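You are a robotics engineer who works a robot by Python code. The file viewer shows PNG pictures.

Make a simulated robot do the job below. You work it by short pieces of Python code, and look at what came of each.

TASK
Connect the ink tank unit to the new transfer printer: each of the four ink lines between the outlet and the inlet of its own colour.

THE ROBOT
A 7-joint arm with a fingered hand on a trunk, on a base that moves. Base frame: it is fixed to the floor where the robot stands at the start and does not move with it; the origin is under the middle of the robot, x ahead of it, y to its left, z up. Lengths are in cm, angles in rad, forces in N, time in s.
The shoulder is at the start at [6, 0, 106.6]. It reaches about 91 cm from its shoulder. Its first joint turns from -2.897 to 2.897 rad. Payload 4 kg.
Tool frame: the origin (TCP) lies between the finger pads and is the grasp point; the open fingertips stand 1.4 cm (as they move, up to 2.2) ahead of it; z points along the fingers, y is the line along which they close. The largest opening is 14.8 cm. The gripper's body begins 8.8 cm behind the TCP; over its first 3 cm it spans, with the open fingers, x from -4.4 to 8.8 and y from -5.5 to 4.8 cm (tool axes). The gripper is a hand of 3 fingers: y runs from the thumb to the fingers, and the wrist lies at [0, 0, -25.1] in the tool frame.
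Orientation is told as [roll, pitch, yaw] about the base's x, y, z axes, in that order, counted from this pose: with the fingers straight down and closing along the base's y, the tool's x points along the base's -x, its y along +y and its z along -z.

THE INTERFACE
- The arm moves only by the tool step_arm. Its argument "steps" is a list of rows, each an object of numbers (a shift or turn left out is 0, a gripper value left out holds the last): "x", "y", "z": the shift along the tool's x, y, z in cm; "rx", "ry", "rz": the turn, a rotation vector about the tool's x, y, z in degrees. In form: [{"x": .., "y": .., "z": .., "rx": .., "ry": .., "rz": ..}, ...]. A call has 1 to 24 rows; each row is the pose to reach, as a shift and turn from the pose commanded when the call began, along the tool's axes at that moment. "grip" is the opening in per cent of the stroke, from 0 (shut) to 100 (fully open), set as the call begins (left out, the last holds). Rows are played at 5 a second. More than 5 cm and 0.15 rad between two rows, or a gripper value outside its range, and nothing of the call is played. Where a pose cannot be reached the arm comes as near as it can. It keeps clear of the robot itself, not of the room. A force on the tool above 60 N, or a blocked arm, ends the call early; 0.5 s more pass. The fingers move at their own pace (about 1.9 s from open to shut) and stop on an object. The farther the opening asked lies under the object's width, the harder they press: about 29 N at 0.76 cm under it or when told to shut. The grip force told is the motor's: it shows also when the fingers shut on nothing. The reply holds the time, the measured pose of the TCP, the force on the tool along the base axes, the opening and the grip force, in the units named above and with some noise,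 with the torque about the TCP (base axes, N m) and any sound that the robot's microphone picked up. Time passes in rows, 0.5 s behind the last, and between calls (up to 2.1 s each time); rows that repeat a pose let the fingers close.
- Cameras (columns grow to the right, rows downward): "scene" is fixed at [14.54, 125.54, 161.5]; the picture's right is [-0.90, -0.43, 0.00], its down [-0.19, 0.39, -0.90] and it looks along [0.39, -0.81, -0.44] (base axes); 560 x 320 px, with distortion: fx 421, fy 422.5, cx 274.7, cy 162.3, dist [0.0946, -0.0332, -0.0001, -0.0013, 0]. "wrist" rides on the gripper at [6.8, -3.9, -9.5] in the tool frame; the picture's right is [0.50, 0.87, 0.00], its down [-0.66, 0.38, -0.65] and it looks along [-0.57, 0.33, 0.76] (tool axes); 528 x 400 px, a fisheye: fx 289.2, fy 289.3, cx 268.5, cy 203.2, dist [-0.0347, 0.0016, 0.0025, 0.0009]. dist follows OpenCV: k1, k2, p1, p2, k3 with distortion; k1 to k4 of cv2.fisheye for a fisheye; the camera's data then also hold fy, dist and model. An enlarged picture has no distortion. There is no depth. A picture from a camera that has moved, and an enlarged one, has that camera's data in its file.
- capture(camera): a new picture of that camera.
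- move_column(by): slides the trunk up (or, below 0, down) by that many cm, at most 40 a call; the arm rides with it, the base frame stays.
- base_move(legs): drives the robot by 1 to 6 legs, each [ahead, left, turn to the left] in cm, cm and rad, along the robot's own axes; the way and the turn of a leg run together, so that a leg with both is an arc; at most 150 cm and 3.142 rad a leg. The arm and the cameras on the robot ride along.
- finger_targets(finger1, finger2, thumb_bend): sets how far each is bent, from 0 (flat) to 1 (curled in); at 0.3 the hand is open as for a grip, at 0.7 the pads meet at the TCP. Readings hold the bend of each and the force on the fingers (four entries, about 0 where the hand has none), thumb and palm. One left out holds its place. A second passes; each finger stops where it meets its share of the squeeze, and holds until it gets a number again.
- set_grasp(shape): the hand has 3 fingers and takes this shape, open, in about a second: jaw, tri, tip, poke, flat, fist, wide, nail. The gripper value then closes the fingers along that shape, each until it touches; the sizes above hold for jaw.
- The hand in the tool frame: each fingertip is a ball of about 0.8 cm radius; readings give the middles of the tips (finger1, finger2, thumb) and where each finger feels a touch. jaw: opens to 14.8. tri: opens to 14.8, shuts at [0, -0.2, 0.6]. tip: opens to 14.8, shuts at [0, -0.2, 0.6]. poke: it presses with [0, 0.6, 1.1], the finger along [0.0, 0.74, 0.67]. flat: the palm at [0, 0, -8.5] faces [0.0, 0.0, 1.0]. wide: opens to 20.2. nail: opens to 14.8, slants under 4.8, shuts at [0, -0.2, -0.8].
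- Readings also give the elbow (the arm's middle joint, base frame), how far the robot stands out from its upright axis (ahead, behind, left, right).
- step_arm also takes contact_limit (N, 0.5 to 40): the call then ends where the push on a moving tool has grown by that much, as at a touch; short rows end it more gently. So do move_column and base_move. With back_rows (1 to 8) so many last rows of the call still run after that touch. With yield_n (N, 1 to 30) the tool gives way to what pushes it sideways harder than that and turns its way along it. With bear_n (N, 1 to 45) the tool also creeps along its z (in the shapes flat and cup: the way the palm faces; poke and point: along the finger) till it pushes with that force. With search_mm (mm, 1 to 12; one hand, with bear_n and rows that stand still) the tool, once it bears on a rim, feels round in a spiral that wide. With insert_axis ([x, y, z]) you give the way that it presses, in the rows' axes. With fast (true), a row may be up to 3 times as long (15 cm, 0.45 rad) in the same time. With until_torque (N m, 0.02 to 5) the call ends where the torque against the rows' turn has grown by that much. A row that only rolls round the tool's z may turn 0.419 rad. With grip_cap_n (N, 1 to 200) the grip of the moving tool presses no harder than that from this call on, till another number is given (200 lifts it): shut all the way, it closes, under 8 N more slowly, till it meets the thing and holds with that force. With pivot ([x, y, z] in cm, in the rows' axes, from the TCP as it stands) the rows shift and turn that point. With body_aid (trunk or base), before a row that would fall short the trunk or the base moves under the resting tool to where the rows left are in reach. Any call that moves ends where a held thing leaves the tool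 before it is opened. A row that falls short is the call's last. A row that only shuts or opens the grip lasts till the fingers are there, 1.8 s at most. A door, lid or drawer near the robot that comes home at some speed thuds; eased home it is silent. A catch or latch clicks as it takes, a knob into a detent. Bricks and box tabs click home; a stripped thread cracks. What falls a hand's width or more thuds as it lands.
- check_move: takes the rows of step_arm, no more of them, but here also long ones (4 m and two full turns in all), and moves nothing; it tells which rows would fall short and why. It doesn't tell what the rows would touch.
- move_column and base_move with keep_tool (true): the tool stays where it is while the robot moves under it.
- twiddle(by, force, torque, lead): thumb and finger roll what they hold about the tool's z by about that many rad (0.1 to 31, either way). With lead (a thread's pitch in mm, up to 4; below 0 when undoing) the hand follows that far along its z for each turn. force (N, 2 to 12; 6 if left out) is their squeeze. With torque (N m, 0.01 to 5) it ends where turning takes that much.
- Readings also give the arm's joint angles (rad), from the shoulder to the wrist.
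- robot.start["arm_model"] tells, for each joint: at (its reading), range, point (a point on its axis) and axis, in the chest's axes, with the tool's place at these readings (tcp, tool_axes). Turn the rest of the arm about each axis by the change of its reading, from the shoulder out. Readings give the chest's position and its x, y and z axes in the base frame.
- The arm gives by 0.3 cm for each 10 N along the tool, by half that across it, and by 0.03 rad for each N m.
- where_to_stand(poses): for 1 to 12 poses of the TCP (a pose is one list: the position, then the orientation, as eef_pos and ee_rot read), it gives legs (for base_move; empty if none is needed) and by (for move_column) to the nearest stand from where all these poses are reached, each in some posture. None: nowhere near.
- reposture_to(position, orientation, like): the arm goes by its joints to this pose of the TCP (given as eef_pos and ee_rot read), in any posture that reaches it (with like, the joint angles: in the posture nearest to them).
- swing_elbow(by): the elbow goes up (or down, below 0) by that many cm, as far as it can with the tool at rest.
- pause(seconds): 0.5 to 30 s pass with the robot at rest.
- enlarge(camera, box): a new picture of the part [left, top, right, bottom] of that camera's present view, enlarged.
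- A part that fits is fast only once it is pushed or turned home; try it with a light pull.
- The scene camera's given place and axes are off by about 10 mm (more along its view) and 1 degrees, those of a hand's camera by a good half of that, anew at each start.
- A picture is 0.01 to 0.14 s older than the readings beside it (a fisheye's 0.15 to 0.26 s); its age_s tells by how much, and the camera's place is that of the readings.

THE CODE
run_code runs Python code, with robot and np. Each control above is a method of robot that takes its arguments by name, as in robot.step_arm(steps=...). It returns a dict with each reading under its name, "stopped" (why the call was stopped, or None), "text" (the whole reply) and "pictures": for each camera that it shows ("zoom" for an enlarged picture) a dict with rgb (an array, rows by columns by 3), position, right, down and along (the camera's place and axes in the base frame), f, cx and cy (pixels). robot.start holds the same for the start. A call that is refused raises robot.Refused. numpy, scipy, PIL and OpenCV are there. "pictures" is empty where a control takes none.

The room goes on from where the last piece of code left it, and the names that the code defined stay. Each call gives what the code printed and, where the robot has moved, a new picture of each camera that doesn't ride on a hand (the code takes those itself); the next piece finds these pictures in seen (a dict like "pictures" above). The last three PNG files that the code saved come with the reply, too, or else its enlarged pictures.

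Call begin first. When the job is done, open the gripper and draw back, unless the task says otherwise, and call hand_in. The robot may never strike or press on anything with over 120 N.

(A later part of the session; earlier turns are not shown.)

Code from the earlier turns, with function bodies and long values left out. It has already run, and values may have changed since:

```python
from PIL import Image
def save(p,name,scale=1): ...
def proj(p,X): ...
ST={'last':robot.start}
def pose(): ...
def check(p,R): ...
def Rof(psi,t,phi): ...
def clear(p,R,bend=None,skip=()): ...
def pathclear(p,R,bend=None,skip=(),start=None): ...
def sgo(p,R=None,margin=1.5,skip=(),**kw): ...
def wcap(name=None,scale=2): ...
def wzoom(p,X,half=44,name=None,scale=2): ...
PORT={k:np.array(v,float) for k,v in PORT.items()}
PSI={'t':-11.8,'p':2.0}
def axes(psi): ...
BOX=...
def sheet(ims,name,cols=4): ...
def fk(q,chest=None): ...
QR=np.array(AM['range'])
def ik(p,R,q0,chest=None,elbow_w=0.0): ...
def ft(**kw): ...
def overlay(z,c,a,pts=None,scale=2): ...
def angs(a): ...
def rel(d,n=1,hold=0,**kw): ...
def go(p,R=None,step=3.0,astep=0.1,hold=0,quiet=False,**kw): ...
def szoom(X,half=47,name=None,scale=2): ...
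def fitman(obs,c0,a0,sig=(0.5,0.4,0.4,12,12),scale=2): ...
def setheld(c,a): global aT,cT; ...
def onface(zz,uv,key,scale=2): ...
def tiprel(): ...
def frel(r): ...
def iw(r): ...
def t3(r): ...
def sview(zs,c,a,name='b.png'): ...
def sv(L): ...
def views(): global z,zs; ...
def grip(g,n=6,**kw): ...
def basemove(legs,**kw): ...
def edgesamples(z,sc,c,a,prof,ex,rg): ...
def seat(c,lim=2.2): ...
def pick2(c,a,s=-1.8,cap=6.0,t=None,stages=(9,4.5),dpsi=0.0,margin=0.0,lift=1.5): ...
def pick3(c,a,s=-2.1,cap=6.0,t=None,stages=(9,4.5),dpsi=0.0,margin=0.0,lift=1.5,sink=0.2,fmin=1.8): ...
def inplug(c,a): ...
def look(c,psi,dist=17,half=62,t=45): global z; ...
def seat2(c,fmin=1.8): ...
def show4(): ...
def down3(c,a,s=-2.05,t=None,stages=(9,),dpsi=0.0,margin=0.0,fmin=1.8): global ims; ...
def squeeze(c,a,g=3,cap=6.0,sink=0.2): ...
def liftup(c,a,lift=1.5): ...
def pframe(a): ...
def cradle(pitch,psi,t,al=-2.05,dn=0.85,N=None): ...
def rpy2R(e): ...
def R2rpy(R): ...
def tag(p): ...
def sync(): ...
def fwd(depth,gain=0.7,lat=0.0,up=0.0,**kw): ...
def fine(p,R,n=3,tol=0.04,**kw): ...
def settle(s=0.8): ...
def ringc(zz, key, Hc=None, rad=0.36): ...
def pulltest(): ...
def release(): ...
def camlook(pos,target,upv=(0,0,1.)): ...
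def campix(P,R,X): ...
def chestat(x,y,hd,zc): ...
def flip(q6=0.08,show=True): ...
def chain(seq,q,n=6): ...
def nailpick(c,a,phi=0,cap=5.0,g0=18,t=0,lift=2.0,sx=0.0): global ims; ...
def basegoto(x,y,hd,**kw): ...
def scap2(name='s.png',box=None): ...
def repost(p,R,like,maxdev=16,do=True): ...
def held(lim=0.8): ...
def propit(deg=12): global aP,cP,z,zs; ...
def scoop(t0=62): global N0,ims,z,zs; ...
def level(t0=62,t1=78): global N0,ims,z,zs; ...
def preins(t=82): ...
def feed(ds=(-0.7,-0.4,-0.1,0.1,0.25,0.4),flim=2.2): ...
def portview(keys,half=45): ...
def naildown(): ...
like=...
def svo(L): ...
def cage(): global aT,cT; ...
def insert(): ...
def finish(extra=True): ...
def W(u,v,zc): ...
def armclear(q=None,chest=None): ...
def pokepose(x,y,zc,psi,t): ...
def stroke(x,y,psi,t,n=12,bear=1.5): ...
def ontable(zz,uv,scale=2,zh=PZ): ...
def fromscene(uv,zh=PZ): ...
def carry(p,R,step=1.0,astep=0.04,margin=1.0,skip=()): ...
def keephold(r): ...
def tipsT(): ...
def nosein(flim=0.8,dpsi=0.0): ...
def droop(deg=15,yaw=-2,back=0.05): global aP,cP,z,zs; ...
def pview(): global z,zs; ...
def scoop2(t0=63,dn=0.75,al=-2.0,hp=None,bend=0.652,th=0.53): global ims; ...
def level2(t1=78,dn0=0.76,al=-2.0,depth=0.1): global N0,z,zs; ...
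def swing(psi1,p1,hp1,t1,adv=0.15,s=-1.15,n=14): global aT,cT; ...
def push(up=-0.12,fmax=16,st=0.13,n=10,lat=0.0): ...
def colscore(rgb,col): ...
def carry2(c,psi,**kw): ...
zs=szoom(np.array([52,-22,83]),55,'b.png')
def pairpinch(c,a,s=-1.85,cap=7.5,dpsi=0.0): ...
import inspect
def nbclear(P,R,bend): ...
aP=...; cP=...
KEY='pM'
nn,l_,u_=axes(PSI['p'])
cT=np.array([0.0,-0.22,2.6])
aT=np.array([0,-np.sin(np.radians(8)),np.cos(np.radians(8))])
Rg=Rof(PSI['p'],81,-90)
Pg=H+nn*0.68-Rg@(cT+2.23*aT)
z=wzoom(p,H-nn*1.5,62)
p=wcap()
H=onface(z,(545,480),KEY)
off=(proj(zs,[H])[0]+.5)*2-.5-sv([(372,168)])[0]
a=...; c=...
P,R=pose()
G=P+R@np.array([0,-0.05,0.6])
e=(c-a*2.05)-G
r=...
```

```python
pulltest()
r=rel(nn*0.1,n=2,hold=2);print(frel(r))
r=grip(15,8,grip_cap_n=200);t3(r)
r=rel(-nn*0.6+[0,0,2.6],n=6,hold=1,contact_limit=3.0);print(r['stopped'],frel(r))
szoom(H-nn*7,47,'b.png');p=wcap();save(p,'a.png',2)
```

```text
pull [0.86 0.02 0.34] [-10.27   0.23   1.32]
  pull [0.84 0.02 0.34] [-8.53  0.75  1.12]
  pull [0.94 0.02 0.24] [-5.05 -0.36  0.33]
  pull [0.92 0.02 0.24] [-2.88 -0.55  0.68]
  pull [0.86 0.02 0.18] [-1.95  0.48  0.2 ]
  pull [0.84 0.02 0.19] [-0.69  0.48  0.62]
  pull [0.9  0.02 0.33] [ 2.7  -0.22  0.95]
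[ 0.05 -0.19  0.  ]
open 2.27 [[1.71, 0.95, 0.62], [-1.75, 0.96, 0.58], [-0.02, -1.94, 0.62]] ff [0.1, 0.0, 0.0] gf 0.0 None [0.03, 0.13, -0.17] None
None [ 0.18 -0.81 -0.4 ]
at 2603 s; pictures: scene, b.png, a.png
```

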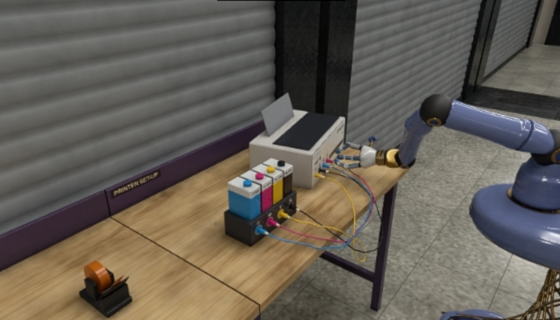

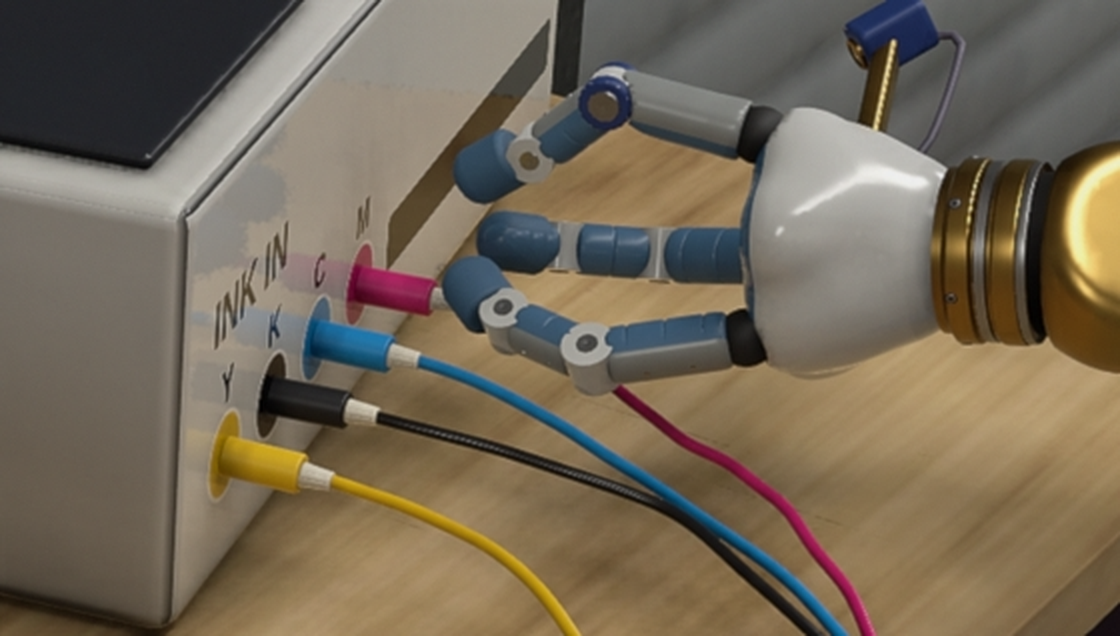

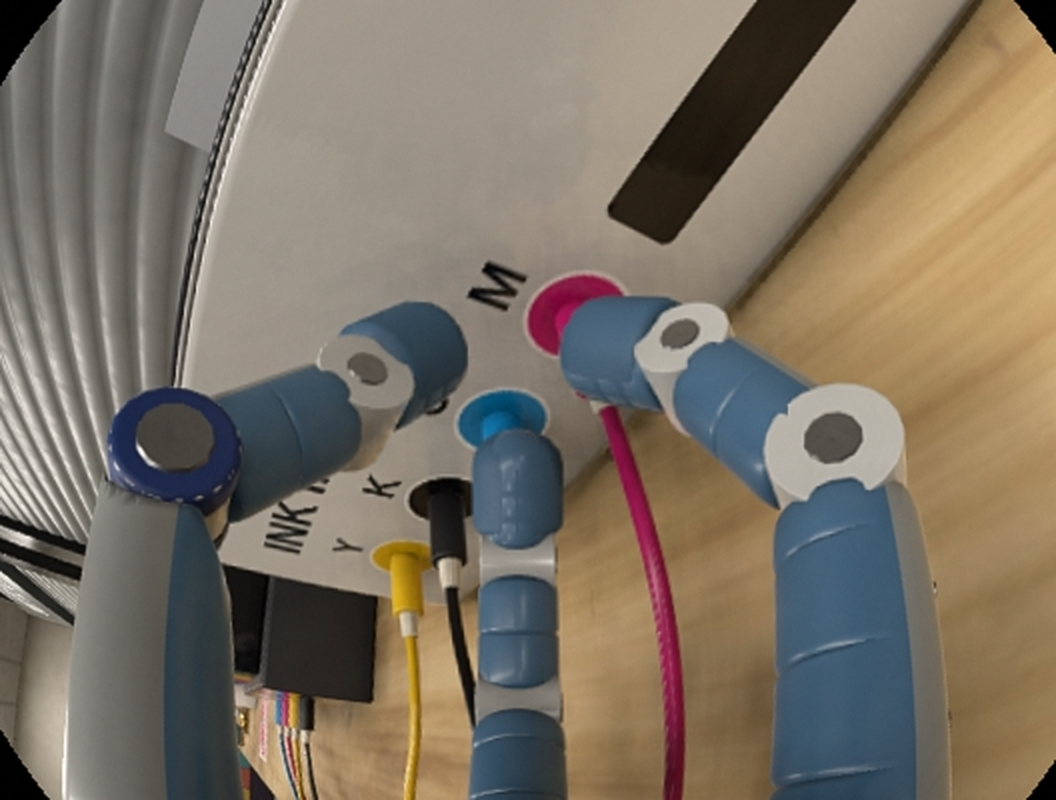

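```python
r=rel(-nn*2+[0,0,5],n=6,hold=1,contact_limit=3.0);print(r['stopped'])
r=sgo([54,-16,102],Rof(PSI['p'],55,-90))
def topview(key,keys,dl=4.5,name='a.png',out=2.2):
    nn,l,u=axes(PSI[key]);m=np.mean([PORT[k] for k in keys],axis=0)
    Rt=Rof(PSI[key],22,-90);cam=m-nn*out-l*dl;Pt=cam-Rt@np.array([6.8,-3.9,-9.5]);Pt[2]=ZT
    r=sgo(Pt,Rt);settle(0.6);p=wcap();outs=[]
    for k in keys:
        zz=wzoom(p,PORT[k]-nn*1.0,28);outs.append(np.asarray(zz['rgb']).astype(np.uint8))
    sheet(outs,name,2)
ZT=103.5
topview('p',['pY','pK','pC','pM'])
```

```text
None
t 2607.0 pos [53.92, -15.94, 102.19] rot [-0.959, 0.001, 1.598] F [-0.2, 0.9, 0.6] open 2.23 gf 0.1 stop None
t 2608.8 pos [61.26, -12.37, 103.32] rot [-0.384, 0.0, 1.597] F [-0.9, -0.1, 0.6] open 2.23 gf 0.1 stop None
at 2609 s; pictures: scene, a.png
```

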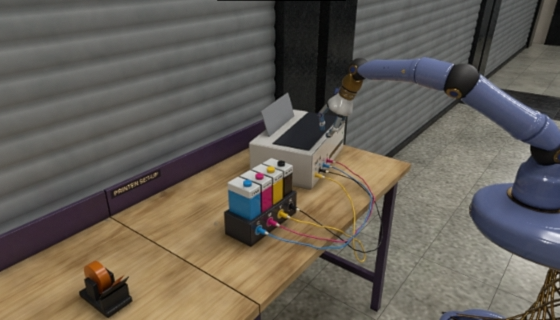

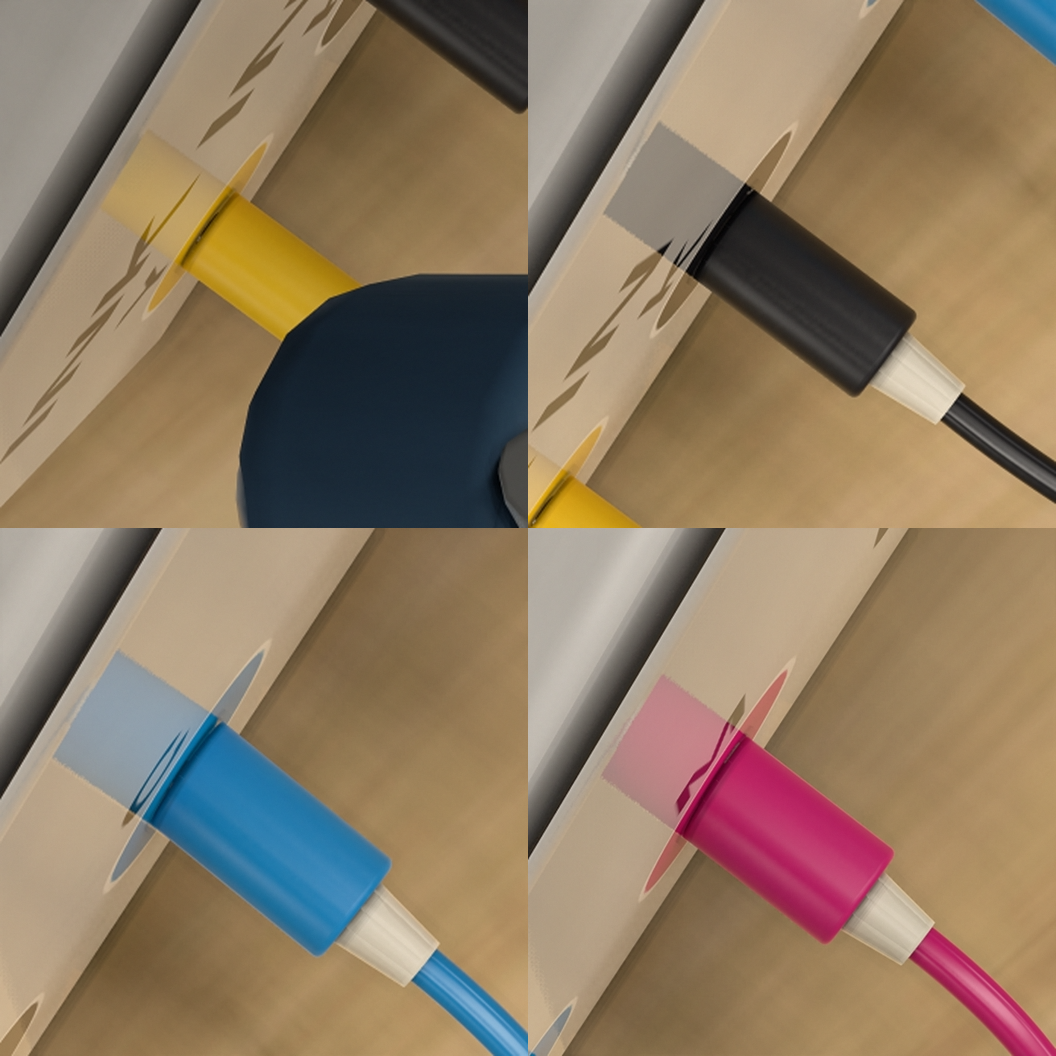

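```python
print({k:(v[0].round(1),v[2].round(1)) for k,v in BOX.items()})
r=sgo([54,-5,110],Rof(0,35,-90))
nt,lt,ut=axes(PSI['t']);m=np.mean([PORT[k] for k in ('tK','tY','tM','tC')],axis=0)
Rt=Rof(PSI['t'],22,-90);cam=m-nt*2.6-lt*7.0;Pt=cam-Rt@np.array([6.8,-3.9,-9.5]);Pt[2]=107;print(Pt,clear(Pt,Rt),pathclear(Pt,Rt))
print(check(Pt,Rt))
```

```text
{'tank': (array([69.9, 23. , 86.3]), array([ 5.5, 11.5,  4.1])), 'bottles': (array([69.9, 23. , 92.2]), array([ 4.5, 10.9, 10.1])), 'printer': (array([ 77.4, -22. ,  89.7]), array([13. , 18.9,  7.6])), 'tray': (array([ 85.1, -21.4, 102.8]), array([ 3.5, 11.5,  5.8])), 'table': (array([86.4, 48.5, 80.2]), array([ 33., 100.,   2.])), 'board': (array([131.5,  38.9,  87.8]), array([ 15. , 100. ,   5.7])), 'wall': (array([134.5,  38.3, 166.1]), array([ 15. , 100. ,  83.9])), 'legR': (array([ 41. , -37.7,  40. ]), array([ 3.,  3., 40.])), 'legL': (array([57., 50., 40.]), array([ 3.,  5., 40.])), 'floor': (array([  0.,   0., -10.]), array([300., 300.,  10.]))}
t 2610.8 pos [54.05, -5.16, 110.16] rot [-0.613, -0.005, 1.574] F [0.9, 0.0, 0.9] open 2.23 gf 0.1 stop None
[ 61.71  24.78 107.  ] (4.38, 'bottles', 17) (4.38, 'bottles', 17)
would fall short: row 1 (row 1: the arm is stretched; short by 8.4 cm and 0.087 rad; no clear posture reaches the last pose from here; it does with the base 20.0 cm ahead and 0.0 to the left; it does with the tool turned by [0.262, -0.436, 0.14] rad about the base axes; with body_aid the robot looks for a place from which the rows are in reach)
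fingertips at the last pose, as now bent (base frame): [[60.9, 23.4, 105.8], [61.5, 26.6, 105.8], [63.8, 24.5, 106.9]]
at 2611 s; pictures: scene
```

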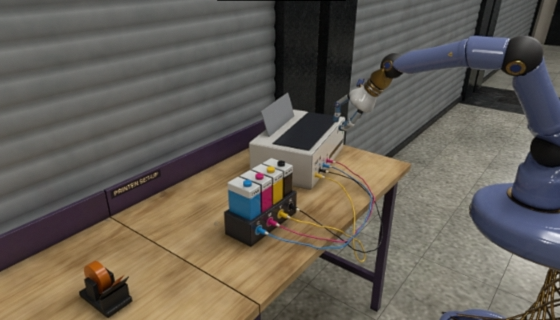

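```python
def overplug(key):
    global KEY,H,nn,l_,u_,cT,aT,Pg,Rg
    KEY=key;H=PORT[key].copy();ps=PSI[key[0]];nn,l_,u_=axes(ps)
    cT=np.array([0.0,-0.35,2.6]);aT=np.array([0,-np.sin(np.radians(9)),np.cos(np.radians(9))])
    Rg=Rof(ps,81,-90);Pg=H+nn*0.72-Rg@(cT+2.23*aT);print(Pg,angs(Rg@aT),clear(Pg,Rg))
    r=sgo(Pg+[0,0,13]-nn*5,Rof(ps,60,-90))
    r=sgo(Pg+[0,0,4.5]-nn*1.0,Rg,margin=1.0)
    r=go(Pg+[0,0,2.6]-nn*0.2,Rg,step=0.5,hold=2,contact_limit=3.0);settle(0.6)
    p=wcap();save(p,'a.png',2);szoom(H-nn*5,47,'b.png')
overplug('pY')
```

```text
[59.26 -7.91 86.68] [ 1.72 -0.  ] (1.25, 'table', 0)
t 2612.6 pos [54.4, -7.92, 99.59] rot [-1.048, 0.005, 1.598] F [-0.9, -0.3, -0.5] open 2.23 gf 0.0 stop None
SHORT [5.3  0.22] chest axes: [[1.0, -0.0034, -0.0002], [0.0034, 1.0, 0.0001], [0.0002, -0.0001, 1.0]] [0.745, 1.082, 1.063, 2.084, -2.848, 0.976, -1.026]
t 2613.7 pos [56.02, -8.07, 95.98] rot [-1.198, 0.001, 1.599] F [0.1, 0.3, -0.8] open 2.23 gf 0.0 stop None
SHORT [7.12 0.21] chest axes: [[1.0, -0.0034, -0.0001], [0.0034, 1.0, 0.0], [0.0001, 0.0, 1.0]] [0.833, 1.276, 1.216, 2.077, -2.855, 1.04, -1.26]
t 2614.6 pos [56.2, -8.17, 95.79] rot [-1.203, 0.005, 1.598] F [-0.4, 0.8, -0.5] open 2.23 gf 0.0 stop None
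at 2615 s; pictures: scene, a.png, b.png
```

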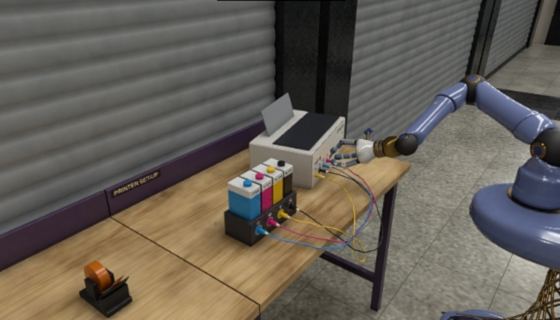

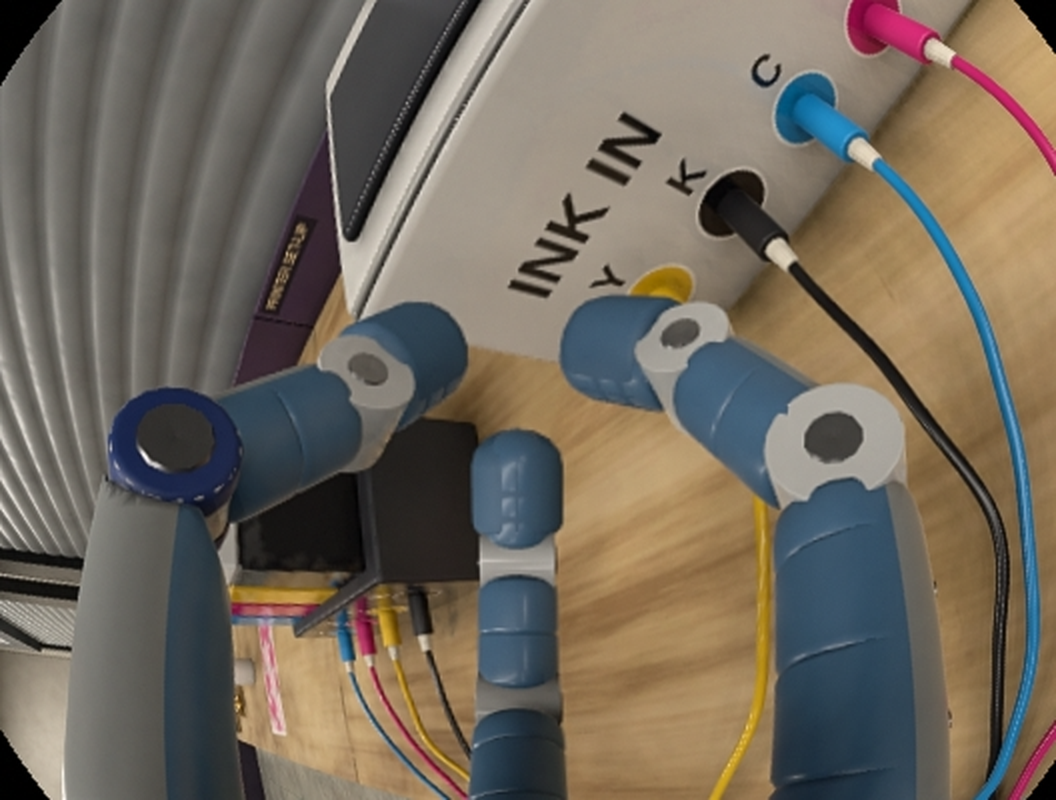

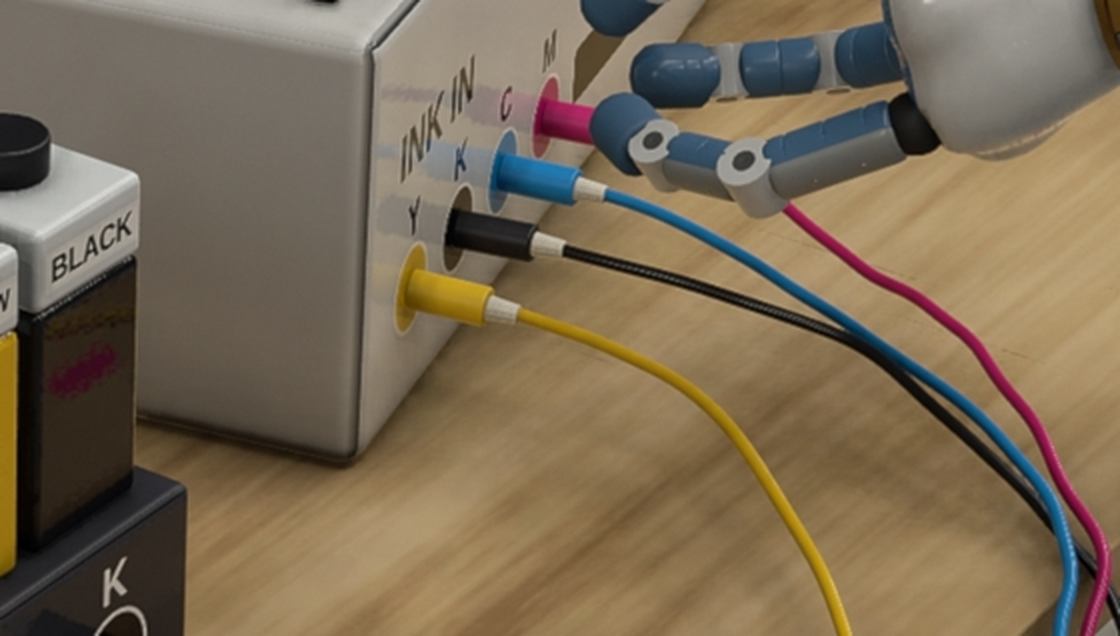

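```python
sync();print(ST['last']['text'])
print(check(Pg,Rg))
```

```text
time_s: 2615.2
eef_pos: [56.2, -8.16, 95.79]
ee_rot: [-1.205, 0.005, 1.598]
ft_force: [0.5, 0.2, 0.5]
mean force: [-0.05, -0.2, -0.02]
torque: [-0.03, -0.02, -0.01]
opening: 2.23
gripper_force: 0.1
shape: tip
bend: [0.64, 0.64, 0.64]
finger forces: [0.0, 0.1, 0.0, 0.0, 0.1, 0.0]
fingertips: [[1.64, 1.02, 0.59], [-1.66, 1.13, 0.58], [-0.02, -1.94, 0.62]]
joint angles: [0.833, 1.276, 1.216, 2.077, -2.855, 1.04, -1.26]
elbow: [17.62, -34.15, 118.43]
trunk travel left (down, up): [-53.4, 5.6]
robot x, y, heading: [-12.47, -12.6, 0.004]
stands out: [71.1, 32.6, 31.8, 30.8]
chest position: [-12.48, -12.45, 109.68]
chest axes: [[1.0, -0.0034, -0.0001], [0.0034, 1.0, 0.0], [0.0001, 0.0, 1.0]]
would fall short: row 1 (row 1: joint 5 at its end (1 is at the shoulder); short by 9.6 cm and 0.209 rad; another posture of the arm reaches the last pose; with body_aid the robot looks for a place from which the rows are in reach)
fingertips at the last pose, as now bent (base frame): [[59.6, -9.5, 85.6], [59.5, -6.2, 85.6], [60.0, -7.8, 88.4]]
at 2615 s; pictures: scene
```

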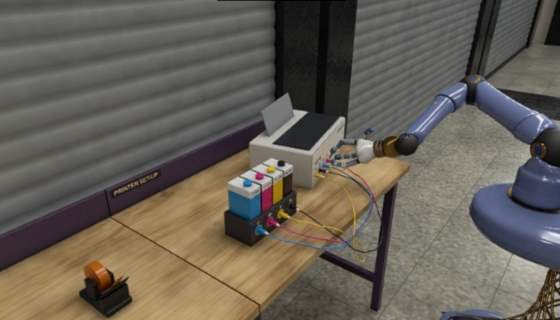

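```python
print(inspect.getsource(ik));print([ (j['range']) for j in robot.start['arm_model']['joints']] if isinstance(robot.start['arm_model'],dict) and 'joints' in robot.start['arm_model'] else robot.start['arm_model'])
r=sgo([52,-8,108],Rof(PSI['p'],50,-90));print(r['joint angles'],r['elbow'])
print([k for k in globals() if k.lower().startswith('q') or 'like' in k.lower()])
```

```text
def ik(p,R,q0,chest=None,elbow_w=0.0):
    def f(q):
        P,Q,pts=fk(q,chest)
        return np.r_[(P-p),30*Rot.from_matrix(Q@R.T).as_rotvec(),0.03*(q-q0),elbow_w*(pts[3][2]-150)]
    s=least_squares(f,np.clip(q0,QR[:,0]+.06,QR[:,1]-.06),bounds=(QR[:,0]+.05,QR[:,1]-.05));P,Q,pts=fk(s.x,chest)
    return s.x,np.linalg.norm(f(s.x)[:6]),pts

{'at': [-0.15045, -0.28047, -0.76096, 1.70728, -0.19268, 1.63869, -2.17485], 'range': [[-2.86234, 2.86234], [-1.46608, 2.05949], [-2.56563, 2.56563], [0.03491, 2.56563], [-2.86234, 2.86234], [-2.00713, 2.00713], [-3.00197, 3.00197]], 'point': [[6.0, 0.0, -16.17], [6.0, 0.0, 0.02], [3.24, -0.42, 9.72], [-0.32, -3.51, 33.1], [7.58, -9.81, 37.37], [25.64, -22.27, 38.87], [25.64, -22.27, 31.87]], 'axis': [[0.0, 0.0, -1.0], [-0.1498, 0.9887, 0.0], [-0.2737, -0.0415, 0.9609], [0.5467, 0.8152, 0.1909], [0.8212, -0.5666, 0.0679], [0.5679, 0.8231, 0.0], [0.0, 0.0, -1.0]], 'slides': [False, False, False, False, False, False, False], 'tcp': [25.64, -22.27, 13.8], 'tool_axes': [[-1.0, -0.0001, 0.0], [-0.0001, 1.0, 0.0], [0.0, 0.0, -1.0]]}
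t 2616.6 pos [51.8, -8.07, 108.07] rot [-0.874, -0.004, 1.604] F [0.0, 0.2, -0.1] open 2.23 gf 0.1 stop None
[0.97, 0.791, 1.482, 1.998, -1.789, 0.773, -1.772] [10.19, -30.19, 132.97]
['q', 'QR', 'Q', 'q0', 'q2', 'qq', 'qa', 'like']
at 2617 s; pictures: scene
```

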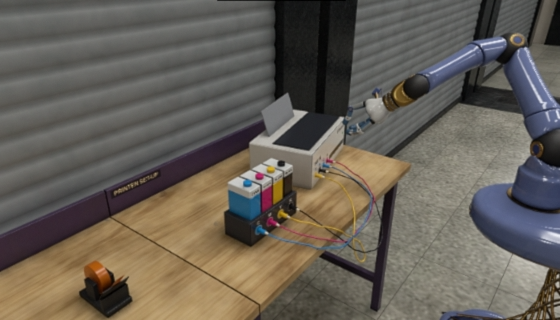

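```python
sync();print(like,ST['last']['chest position'])
Pa=Pg+[0,0,10]-nn*4;Ra_=Rof(PSI['p'],72,-90)
for q1,q3 in [(0.9,1.3),(1.1,1.7),(1.2,2.0),(1.2,2.3),(1.0,2.5)]:
    q0_=np.array([q1,1.4,q3,2.05,-2.4,1.0,-1.5])
    qg,e,pts=ik(Pg,Rg,q0_);qa_,e2,pts2=ik(Pa,Ra_,qg)
    print(qg,round(e,2),pts[3],armclear(qg),'|',qa_,round(e2,2),pts2[3])
for lk in ([0.9,1.2,1.3,2.0,0.3,-1.0,1.9],):
    qg,e,pts=ik(Pg,Rg,np.array(lk));print(qg,round(e,2),pts[3],armclear(qg))
```

```text
[0.5, 0.5, 0.4, 2.0, 0.0, -0.4, -2.6] [-12.46, -12.47, 109.67]
[-0.91  1.56 -1.    1.86 -2.81  1.02  1.02] 0.0 [ 16.66  12.2  108.09] (5.7, 'table') | [ 0.81  1.19  1.21  2.11 -2.81  1.06 -1.2 ] 1.68 [ 17.75 -33.31 120.96]
[-0.91  1.56 -1.    1.86 -2.81  1.02  1.02] 0.0 [ 16.66  12.19 108.09] (5.7, 'table') | [ 0.81  1.19  1.21  2.11 -2.81  1.06 -1.2 ] 1.68 [ 17.75 -33.31 120.96]
[-0.91  1.56 -1.    1.86 -2.81  1.02  1.02] 0.0 [ 16.66  12.19 108.09] (5.7, 'table') | [ 0.81  1.19  1.21  2.11 -2.81  1.06 -1.2 ] 1.68 [ 17.75 -33.31 120.96]
[-0.91  1.56 -1.    1.86 -2.81  1.02  1.02] 0.0 [ 16.66  12.19 108.09] (5.7, 'table') | [ 0.81  1.19  1.21  2.11 -2.81  1.06 -1.2 ] 1.68 [ 17.75 -33.31 120.96]
[-0.91  1.56 -1.    1.86 -2.81  1.02  1.02] 0.0 [ 16.66  12.19 108.09] (5.7, 'table') | [ 0.81  1.19  1.21  2.11 -2.81  1.06 -1.2 ] 1.68 [ 17.75 -33.31 120.96]
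[ 0.74  1.6   1.03  1.86 -0.27 -1.12  2.05] 0.0 [ 20.3  -33.04 106.8 ] (5.7, 'table')
at 2617 s; pictures: none, as the robot has not moved
```

```python
rng=np.random.default_rng(0)
def sols(P_,R_,chest,n=40):
    out=[]
    for i in range(n):
        q0_=rng.uniform(QR[:,0]+.3,QR[:,1]-.3);q0_[0]=rng.uniform(-1.3,1.3);q0_[1]=rng.uniform(0.3,1.7);q0_[2]=rng.uniform(-2,2);q0_[3]=1.9
        qg,e,pts=ik(P_,R_,q0_,chest=chest)
        if e<0.05: out.append((round(float(np.min(np.minimum(qg-QR[:,0],QR[:,1]-qg))),2),qg,pts[3],armclear(qg,chest)))
    out.sort(key=lambda o:-o[0]);return out
print(ST['last']['joint angles'])
```

```text
[0.97, 0.791, 1.482, 1.998, -1.789, 0.773, -1.772]
at 2617 s; pictures: none, as the robot has not moved
```

```python
for bx,by in [(-12.5,-12.5),(-12.5,-3.5),(-12.5,5),(-12.5,-22)]:
    ch=([bx,by,109.7],np.eye(3));S=sols(Pg,Rg,ch,30);print(bx,by)
    seen_=set()
    for m_,qg,el,ac in S:
        k=(np.sign(qg[0]),np.sign(qg[4]),np.sign(qg[5]),np.sign(qg[6]))
        if k in seen_ or ac[0]<3:continue
        seen_.add(k);print('  ',m_,qg,el,ac)
```

```text
-12.5 -12.5
   0.62 [ 0.56  1.37  0.78  1.86 -0.18 -1.19  2.38] [ 23.19 -28.21 114.01] (5.7, 'table')
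   0.06 [ 0.9   1.94  1.3   1.86  2.8   1.   -1.51] [ 15.62 -34.48  96.52] (5.7, 'table')
   0.05 [ 0.09  1.12  0.21  1.86  0.01 -1.24  2.95] [ 25.27 -14.48 121.25] (5.7, 'table')
   0.05 [-0.91  1.56 -0.99  1.86 -2.81  1.02  1.01] [ 16.69  12.13 108.2 ] (5.7, 'table')
   0.05 [-1.1   2.01 -1.35  1.86  0.34 -0.85 -1.53] [10.33 12.74 94.68] (5.7, 'table')
-12.5 -3.5
   0.63 [ 0.84  1.43  0.86  1.85 -0.37 -1.01  2.33] [ 18.06 -26.68 112.12] (5.7, 'table')
   0.59 [-0.5   1.34 -0.75  1.85  0.1  -1.25 -2.41] [ 23.95  10.41 114.77] (5.7, 'table')
   0.1 [ 1.05  1.77  1.17  1.85  2.76  0.85 -1.29] [ 12.75 -30.17 101.67] (5.7, 'table')
   0.05 [-0.86  1.94 -1.3   1.85 -2.81  1.09  1.49] [16.42 17.72 96.64] (5.7, 'table')
-12.5 5
   0.66 [-0.33  1.4  -0.81  1.78 -0.03 -1.33 -2.33] [ 26.15  13.33 113.09] (5.7, 'table')
   0.55 [ 1.06  1.51  0.95  1.78 -0.54 -0.78  2.32] [ 12.44 -23.07 109.67] (5.7, 'table')
   0.43 [-0.5   1.62 -1.06  1.78  0.12 -1.32 -2.03] [ 24.5   18.13 106.14] (5.7, 'table')
   0.22 [ 0.71  1.21  0.47  1.78  2.64  1.02 -0.3 ] [ 19.3  -15.02 118.65] (5.7, 'table')
   0.05 [ 0.2   1.13 -0.14  1.78  2.81  1.22  0.2 ] [ 24.7   -1.95 120.89] (5.7, 'table')
   0.05 [-0.64  2.01 -1.38  1.78 -2.81  1.22  1.54] [19.91 20.12 94.87] (5.7, 'table')
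   0.05 [ 0.21  1.13 -0.13  1.78 -0.33 -1.22 -2.95] [ 24.61  -2.27 120.94] (5.7, 'table')
-12.5 -22
   0.6 [ 0.29  1.35  0.75  1.78  0.01 -1.29  2.4 ] [ 26.24 -29.26 114.39] (5.7, 'table')
   0.59 [-1.03  1.47 -0.91  1.78  0.48 -0.85 -2.34] [ 13.25   5.48 110.78] (5.7, 'table')
   0.33 [ 0.55  1.73  1.15  1.78 -0.21 -1.24  1.91] [ 23.33 -36.57 103.04] (5.7, 'table')
   0.13 [-0.65  1.18 -0.41  1.78 -2.73  1.07  0.27] [ 20.14  -3.43 119.32] (5.7, 'table')
   0.05 [-0.39  1.12 -0.09  1.78 -2.81  1.16 -0.  ] [ 23.17 -10.28 121.06] (5.7, 'table')
   0.05 [ 0.65  2.    1.37  1.78  2.81  1.16 -1.54] [ 19.86 -37.37  95.04] (5.7, 'table')
   0.05 [-0.19  1.13  0.15  1.78  0.26 -1.21  2.95] [ 24.76 -15.34 120.91] (5.7, 'table')
at 2617 s; pictures: none, as the robot has not moved
```

```python
r=sgo([44,-14,112],Rof(PSI['p'],45,-90))
r=basegoto(-12.5,-3.5,0);sync()
repost([46,-8,110],Rof(PSI['p'],62,-90),[-0.5,0.7,-0.75,2.1,0.1,-0.7,-2.5],do=False)
```

```text
t 2617.8 pos [44.07, -13.94, 112.18] rot [-0.786, -0.006, 1.602] F [-0.3, -0.2, -0.2] open 2.23 gf 0.1 stop None
base [-12.16, -3.25, -0.006] [-12.41, -3.27, 109.8] None [44.05, -5.08, 112.1]
q [ 1.4   0.77  1.83  2.13 -1.44  0.81 -2.09] -> [-0.51  0.1  -0.71  2.32 -0.62 -0.41 -2.61] 0.0 dev 21.7 clear (7.91, 'table', 5)
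at 2619 s; pictures: scene
```

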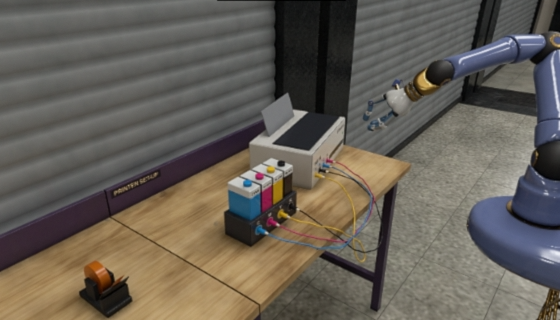

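```python
r=sgo([46,-5,120],Rof(PSI['p'],55,-90));print(r['joint angles'])
q_now=np.array(ST['last']['joint angles'])
Pm_,Rm_=np.array([48,-5,120.]),Rof(PSI['p'],62,-90)
qe,e,_=ik(Pm_,Rm_,np.array([-0.5,0.3,-0.75,2.1,-0.3,-0.5,-2.5]));print(qe,e)
qm,e,_=ik(Pm_,Rm_,(q_now+qe)/2);print(qm,e)
repost(Pm_,Rm_,qe,do=False);repost(Pm_,Rm_,qm,do=False)
F=[fk(qm+(qe-qm)*s) for s in np.linspace(0,1,13)];print(max(np.linalg.norm(f[0]-Pm_) for f in F),min(clear(f[0],f[1]) for f in F))
```

```text
t 2620.2 pos [46.24, -5.08, 120.04] rot [-0.959, -0.008, 1.6] F [0.0, 1.0, 0.2] open 2.23 gf 0.1 stop None
[1.468, 0.744, 1.948, 2.051, -1.477, 0.778, -2.094]
[-0.4  -0.05 -0.45  2.1  -1.7  -0.06 -1.5 ] 0.0022578717554196603
[ 0.66 -0.06  0.57  2.1  -1.62 -0.12 -1.55] 0.00014087833726858786
q [ 1.47  0.74  1.95  2.05 -1.48  0.78 -2.09] -> [-0.4  -0.05 -0.45  2.1  -1.71 -0.06 -1.49] 0.0 dev 17.4 clear (14.23, 'printer', 17)
q [ 1.47  0.74  1.95  2.05 -1.48  0.78 -2.09] -> [ 0.66 -0.06  0.57  2.1  -1.62 -0.12 -1.55] 0.0 dev 10.0 clear (18.12, 'printer', 5)
0.38337006154279873 (25.87, 'printer', 11)
at 2620 s; pictures: scene
```

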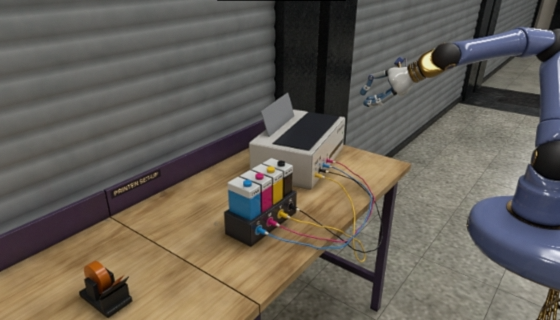

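```python
repost(Pm_,Rm_,qm);sync()
repost([48,-6,114],Rof(PSI['p'],70,-90),[-0.5,0.1,-0.6,2.2,-0.4,-0.45,-2.6],do=False)
repost([50,-8,108],Rof(PSI['p'],70,-90),[-0.5,0.3,-0.75,2.2,-0.2,-0.6,-2.6],do=False)
```

```text
q [ 1.47  0.74  1.95  2.05 -1.48  0.78 -2.09] -> [ 0.66 -0.06  0.57  2.1  -1.62 -0.12 -1.55] 0.0 dev 10.0 clear (18.12, 'printer', 5)
[0.726, -0.056, 0.637, 2.103, -1.545, -0.126, -1.625] None
q [ 0.73 -0.06  0.64  2.1  -1.54 -0.13 -1.62] -> [-0.51  0.08 -0.64  2.3  -0.36 -0.48 -2.82] 0.0 dev 2.5 clear (21.23, 'printer', 11)
q [ 0.73 -0.06  0.64  2.1  -1.54 -0.13 -1.62] -> [-0.48  0.33 -0.71  2.29 -0.45 -0.72 -2.66] 0.0 dev 4.2 clear (15.69, 'printer', 5)
at 2622 s; pictures: scene
```

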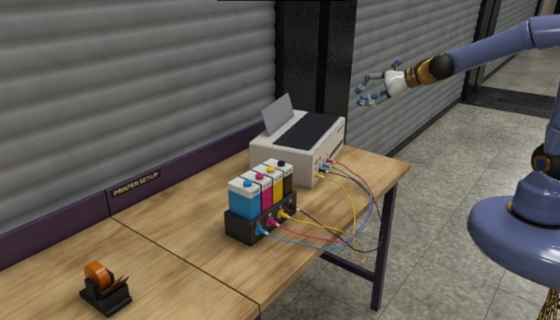

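```python
repost([50,-8,108],Rof(PSI['p'],70,-90),[-0.5,0.3,-0.75,2.2,-0.2,-0.6,-2.6]);sync()
print(check(Pg,Rg))
r=sgo(Pg+[0,0,5.5]-nn*1.5,Rg,margin=1.0);print(r['joint angles'])
if not r['short']:
    r=go(Pg+[0,0,2.6]-nn*0.2,Rg,step=0.5,hold=2,contact_limit=3.0);settle(0.6)
p=wcap();save(p,'a.png',2);szoom(H-nn*5,47,'b.png')
```

```text
q [ 0.73 -0.06  0.64  2.1  -1.54 -0.13 -1.62] -> [-0.48  0.33 -0.71  2.29 -0.45 -0.72 -2.66] 0.0 dev 4.2 clear (15.69, 'printer', 5)
[-0.476, 0.337, -0.71, 2.286, -0.463, -0.724, -2.655] None
every row is in reach
fingertips at the last pose, as now bent (base frame): [[59.8, -9.6, 85.5], [59.7, -6.3, 85.5], [60.2, -7.9, 88.4]]
t 2626.3 pos [57.78, -8.15, 92.09] rot [-1.418, -0.001, 1.601] F [-0.6, -0.9, -0.5] open 2.23 gf 0.0 stop None
[-0.328, 1.052, -0.541, 1.981, -0.068, -1.255, -2.662]
t 2628.2 pos [59.1, -7.81, 89.29] rot [-1.416, 0.001, 1.602] F [-0.7, -0.2, 0.4] open 2.23 gf 0.1 stop None
at 2629 s; pictures: scene, a.png, b.png
```

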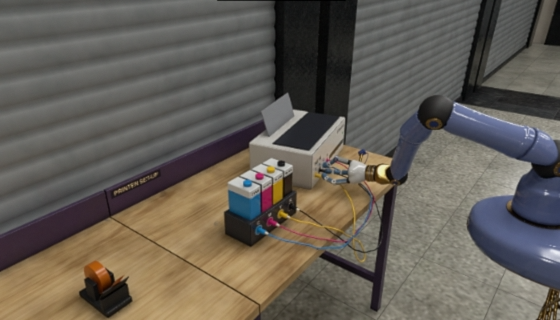

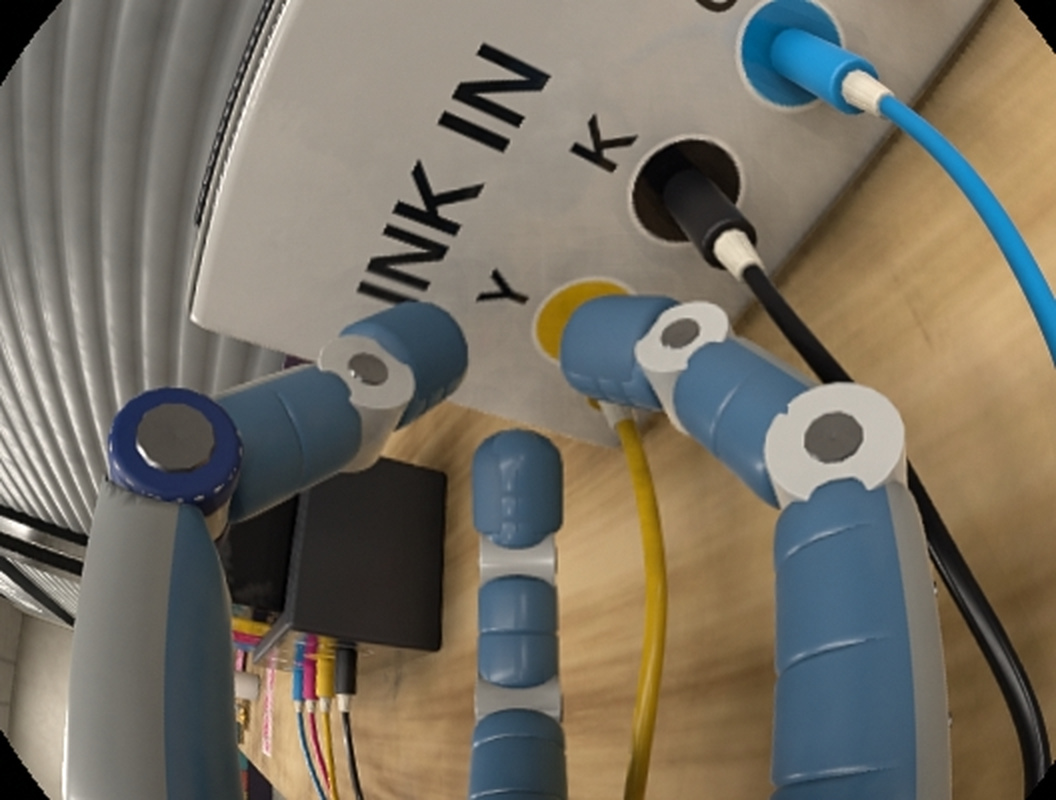

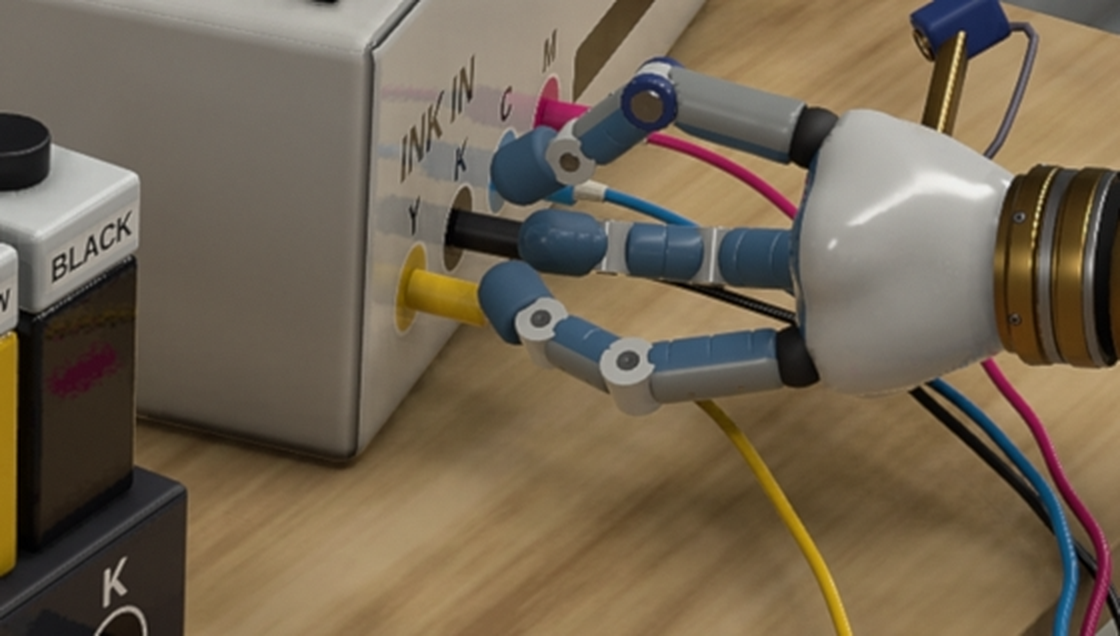

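```python
def pairdown(key,t=52,al=3.5,dz=-0.08):
    global KEY,H,nn,l_,u_,Pg,Rg,z,zs,cP,aP
    KEY=key;H=PORT[key].copy();ps=PSI[key[0]];nn,l_,u_=axes(ps)
    Rg=Rof(ps,t,-90);Pg=H-nn*al+u_*dz-Rg@np.array([0,0.5,0.68]);print(Pg,clear(Pg,Rg,bend=[0.65,0.65,0.64]))
    r=sgo(Pg+[0,0,4.5]-nn*1.0,Rg,margin=0.7,step=1.5,astep=0.07)
    r=ft(finger1=0.65,finger2=0.65,thumb_bend=0.635)
    r=go(Pg+[0,0,0.3]-nn*0.1,Rg,step=0.5,hold=2,contact_limit=3.0);r=settle(0.6);t3(r)
    cP=H-nn*1.38;aP=nn.copy();inplug(cP,aP);pview()
r=rel([0,0,2.5],n=3);pairdown('pY');szoom(H-nn*5,47,'c.png')
```

```text
[59.67 -7.9  87.35] (1.79, 'printer', 17)
t 2632.0 pos [58.83, -7.75, 91.94] rot [-0.907, -0.001, 1.602] F [-0.4, 0.3, 0.9] open 2.23 gf 0.1 stop None
t 2635.2 pos [59.41, -8.03, 87.56] rot [-0.907, -0.001, 1.602] F [-0.8, -0.3, -0.6] open 1.81 gf 0.0 stop None
open 1.81 [[1.56, 0.86, 0.57], [-1.42, 0.93, 0.57], [-0.05, -2.07, 0.53]] ff [0.0, 0.0, 0.0] gf 0.1 None [-0.03, -0.08, -0.1] None
tips in plug frame: along [-2.76 -2.8  -0.98] lat [-1.66  1.32 -0.04] up [-0.07 -0.14  2.25]
at 2636 s; pictures: scene, v0.png, b.png, c.png
```

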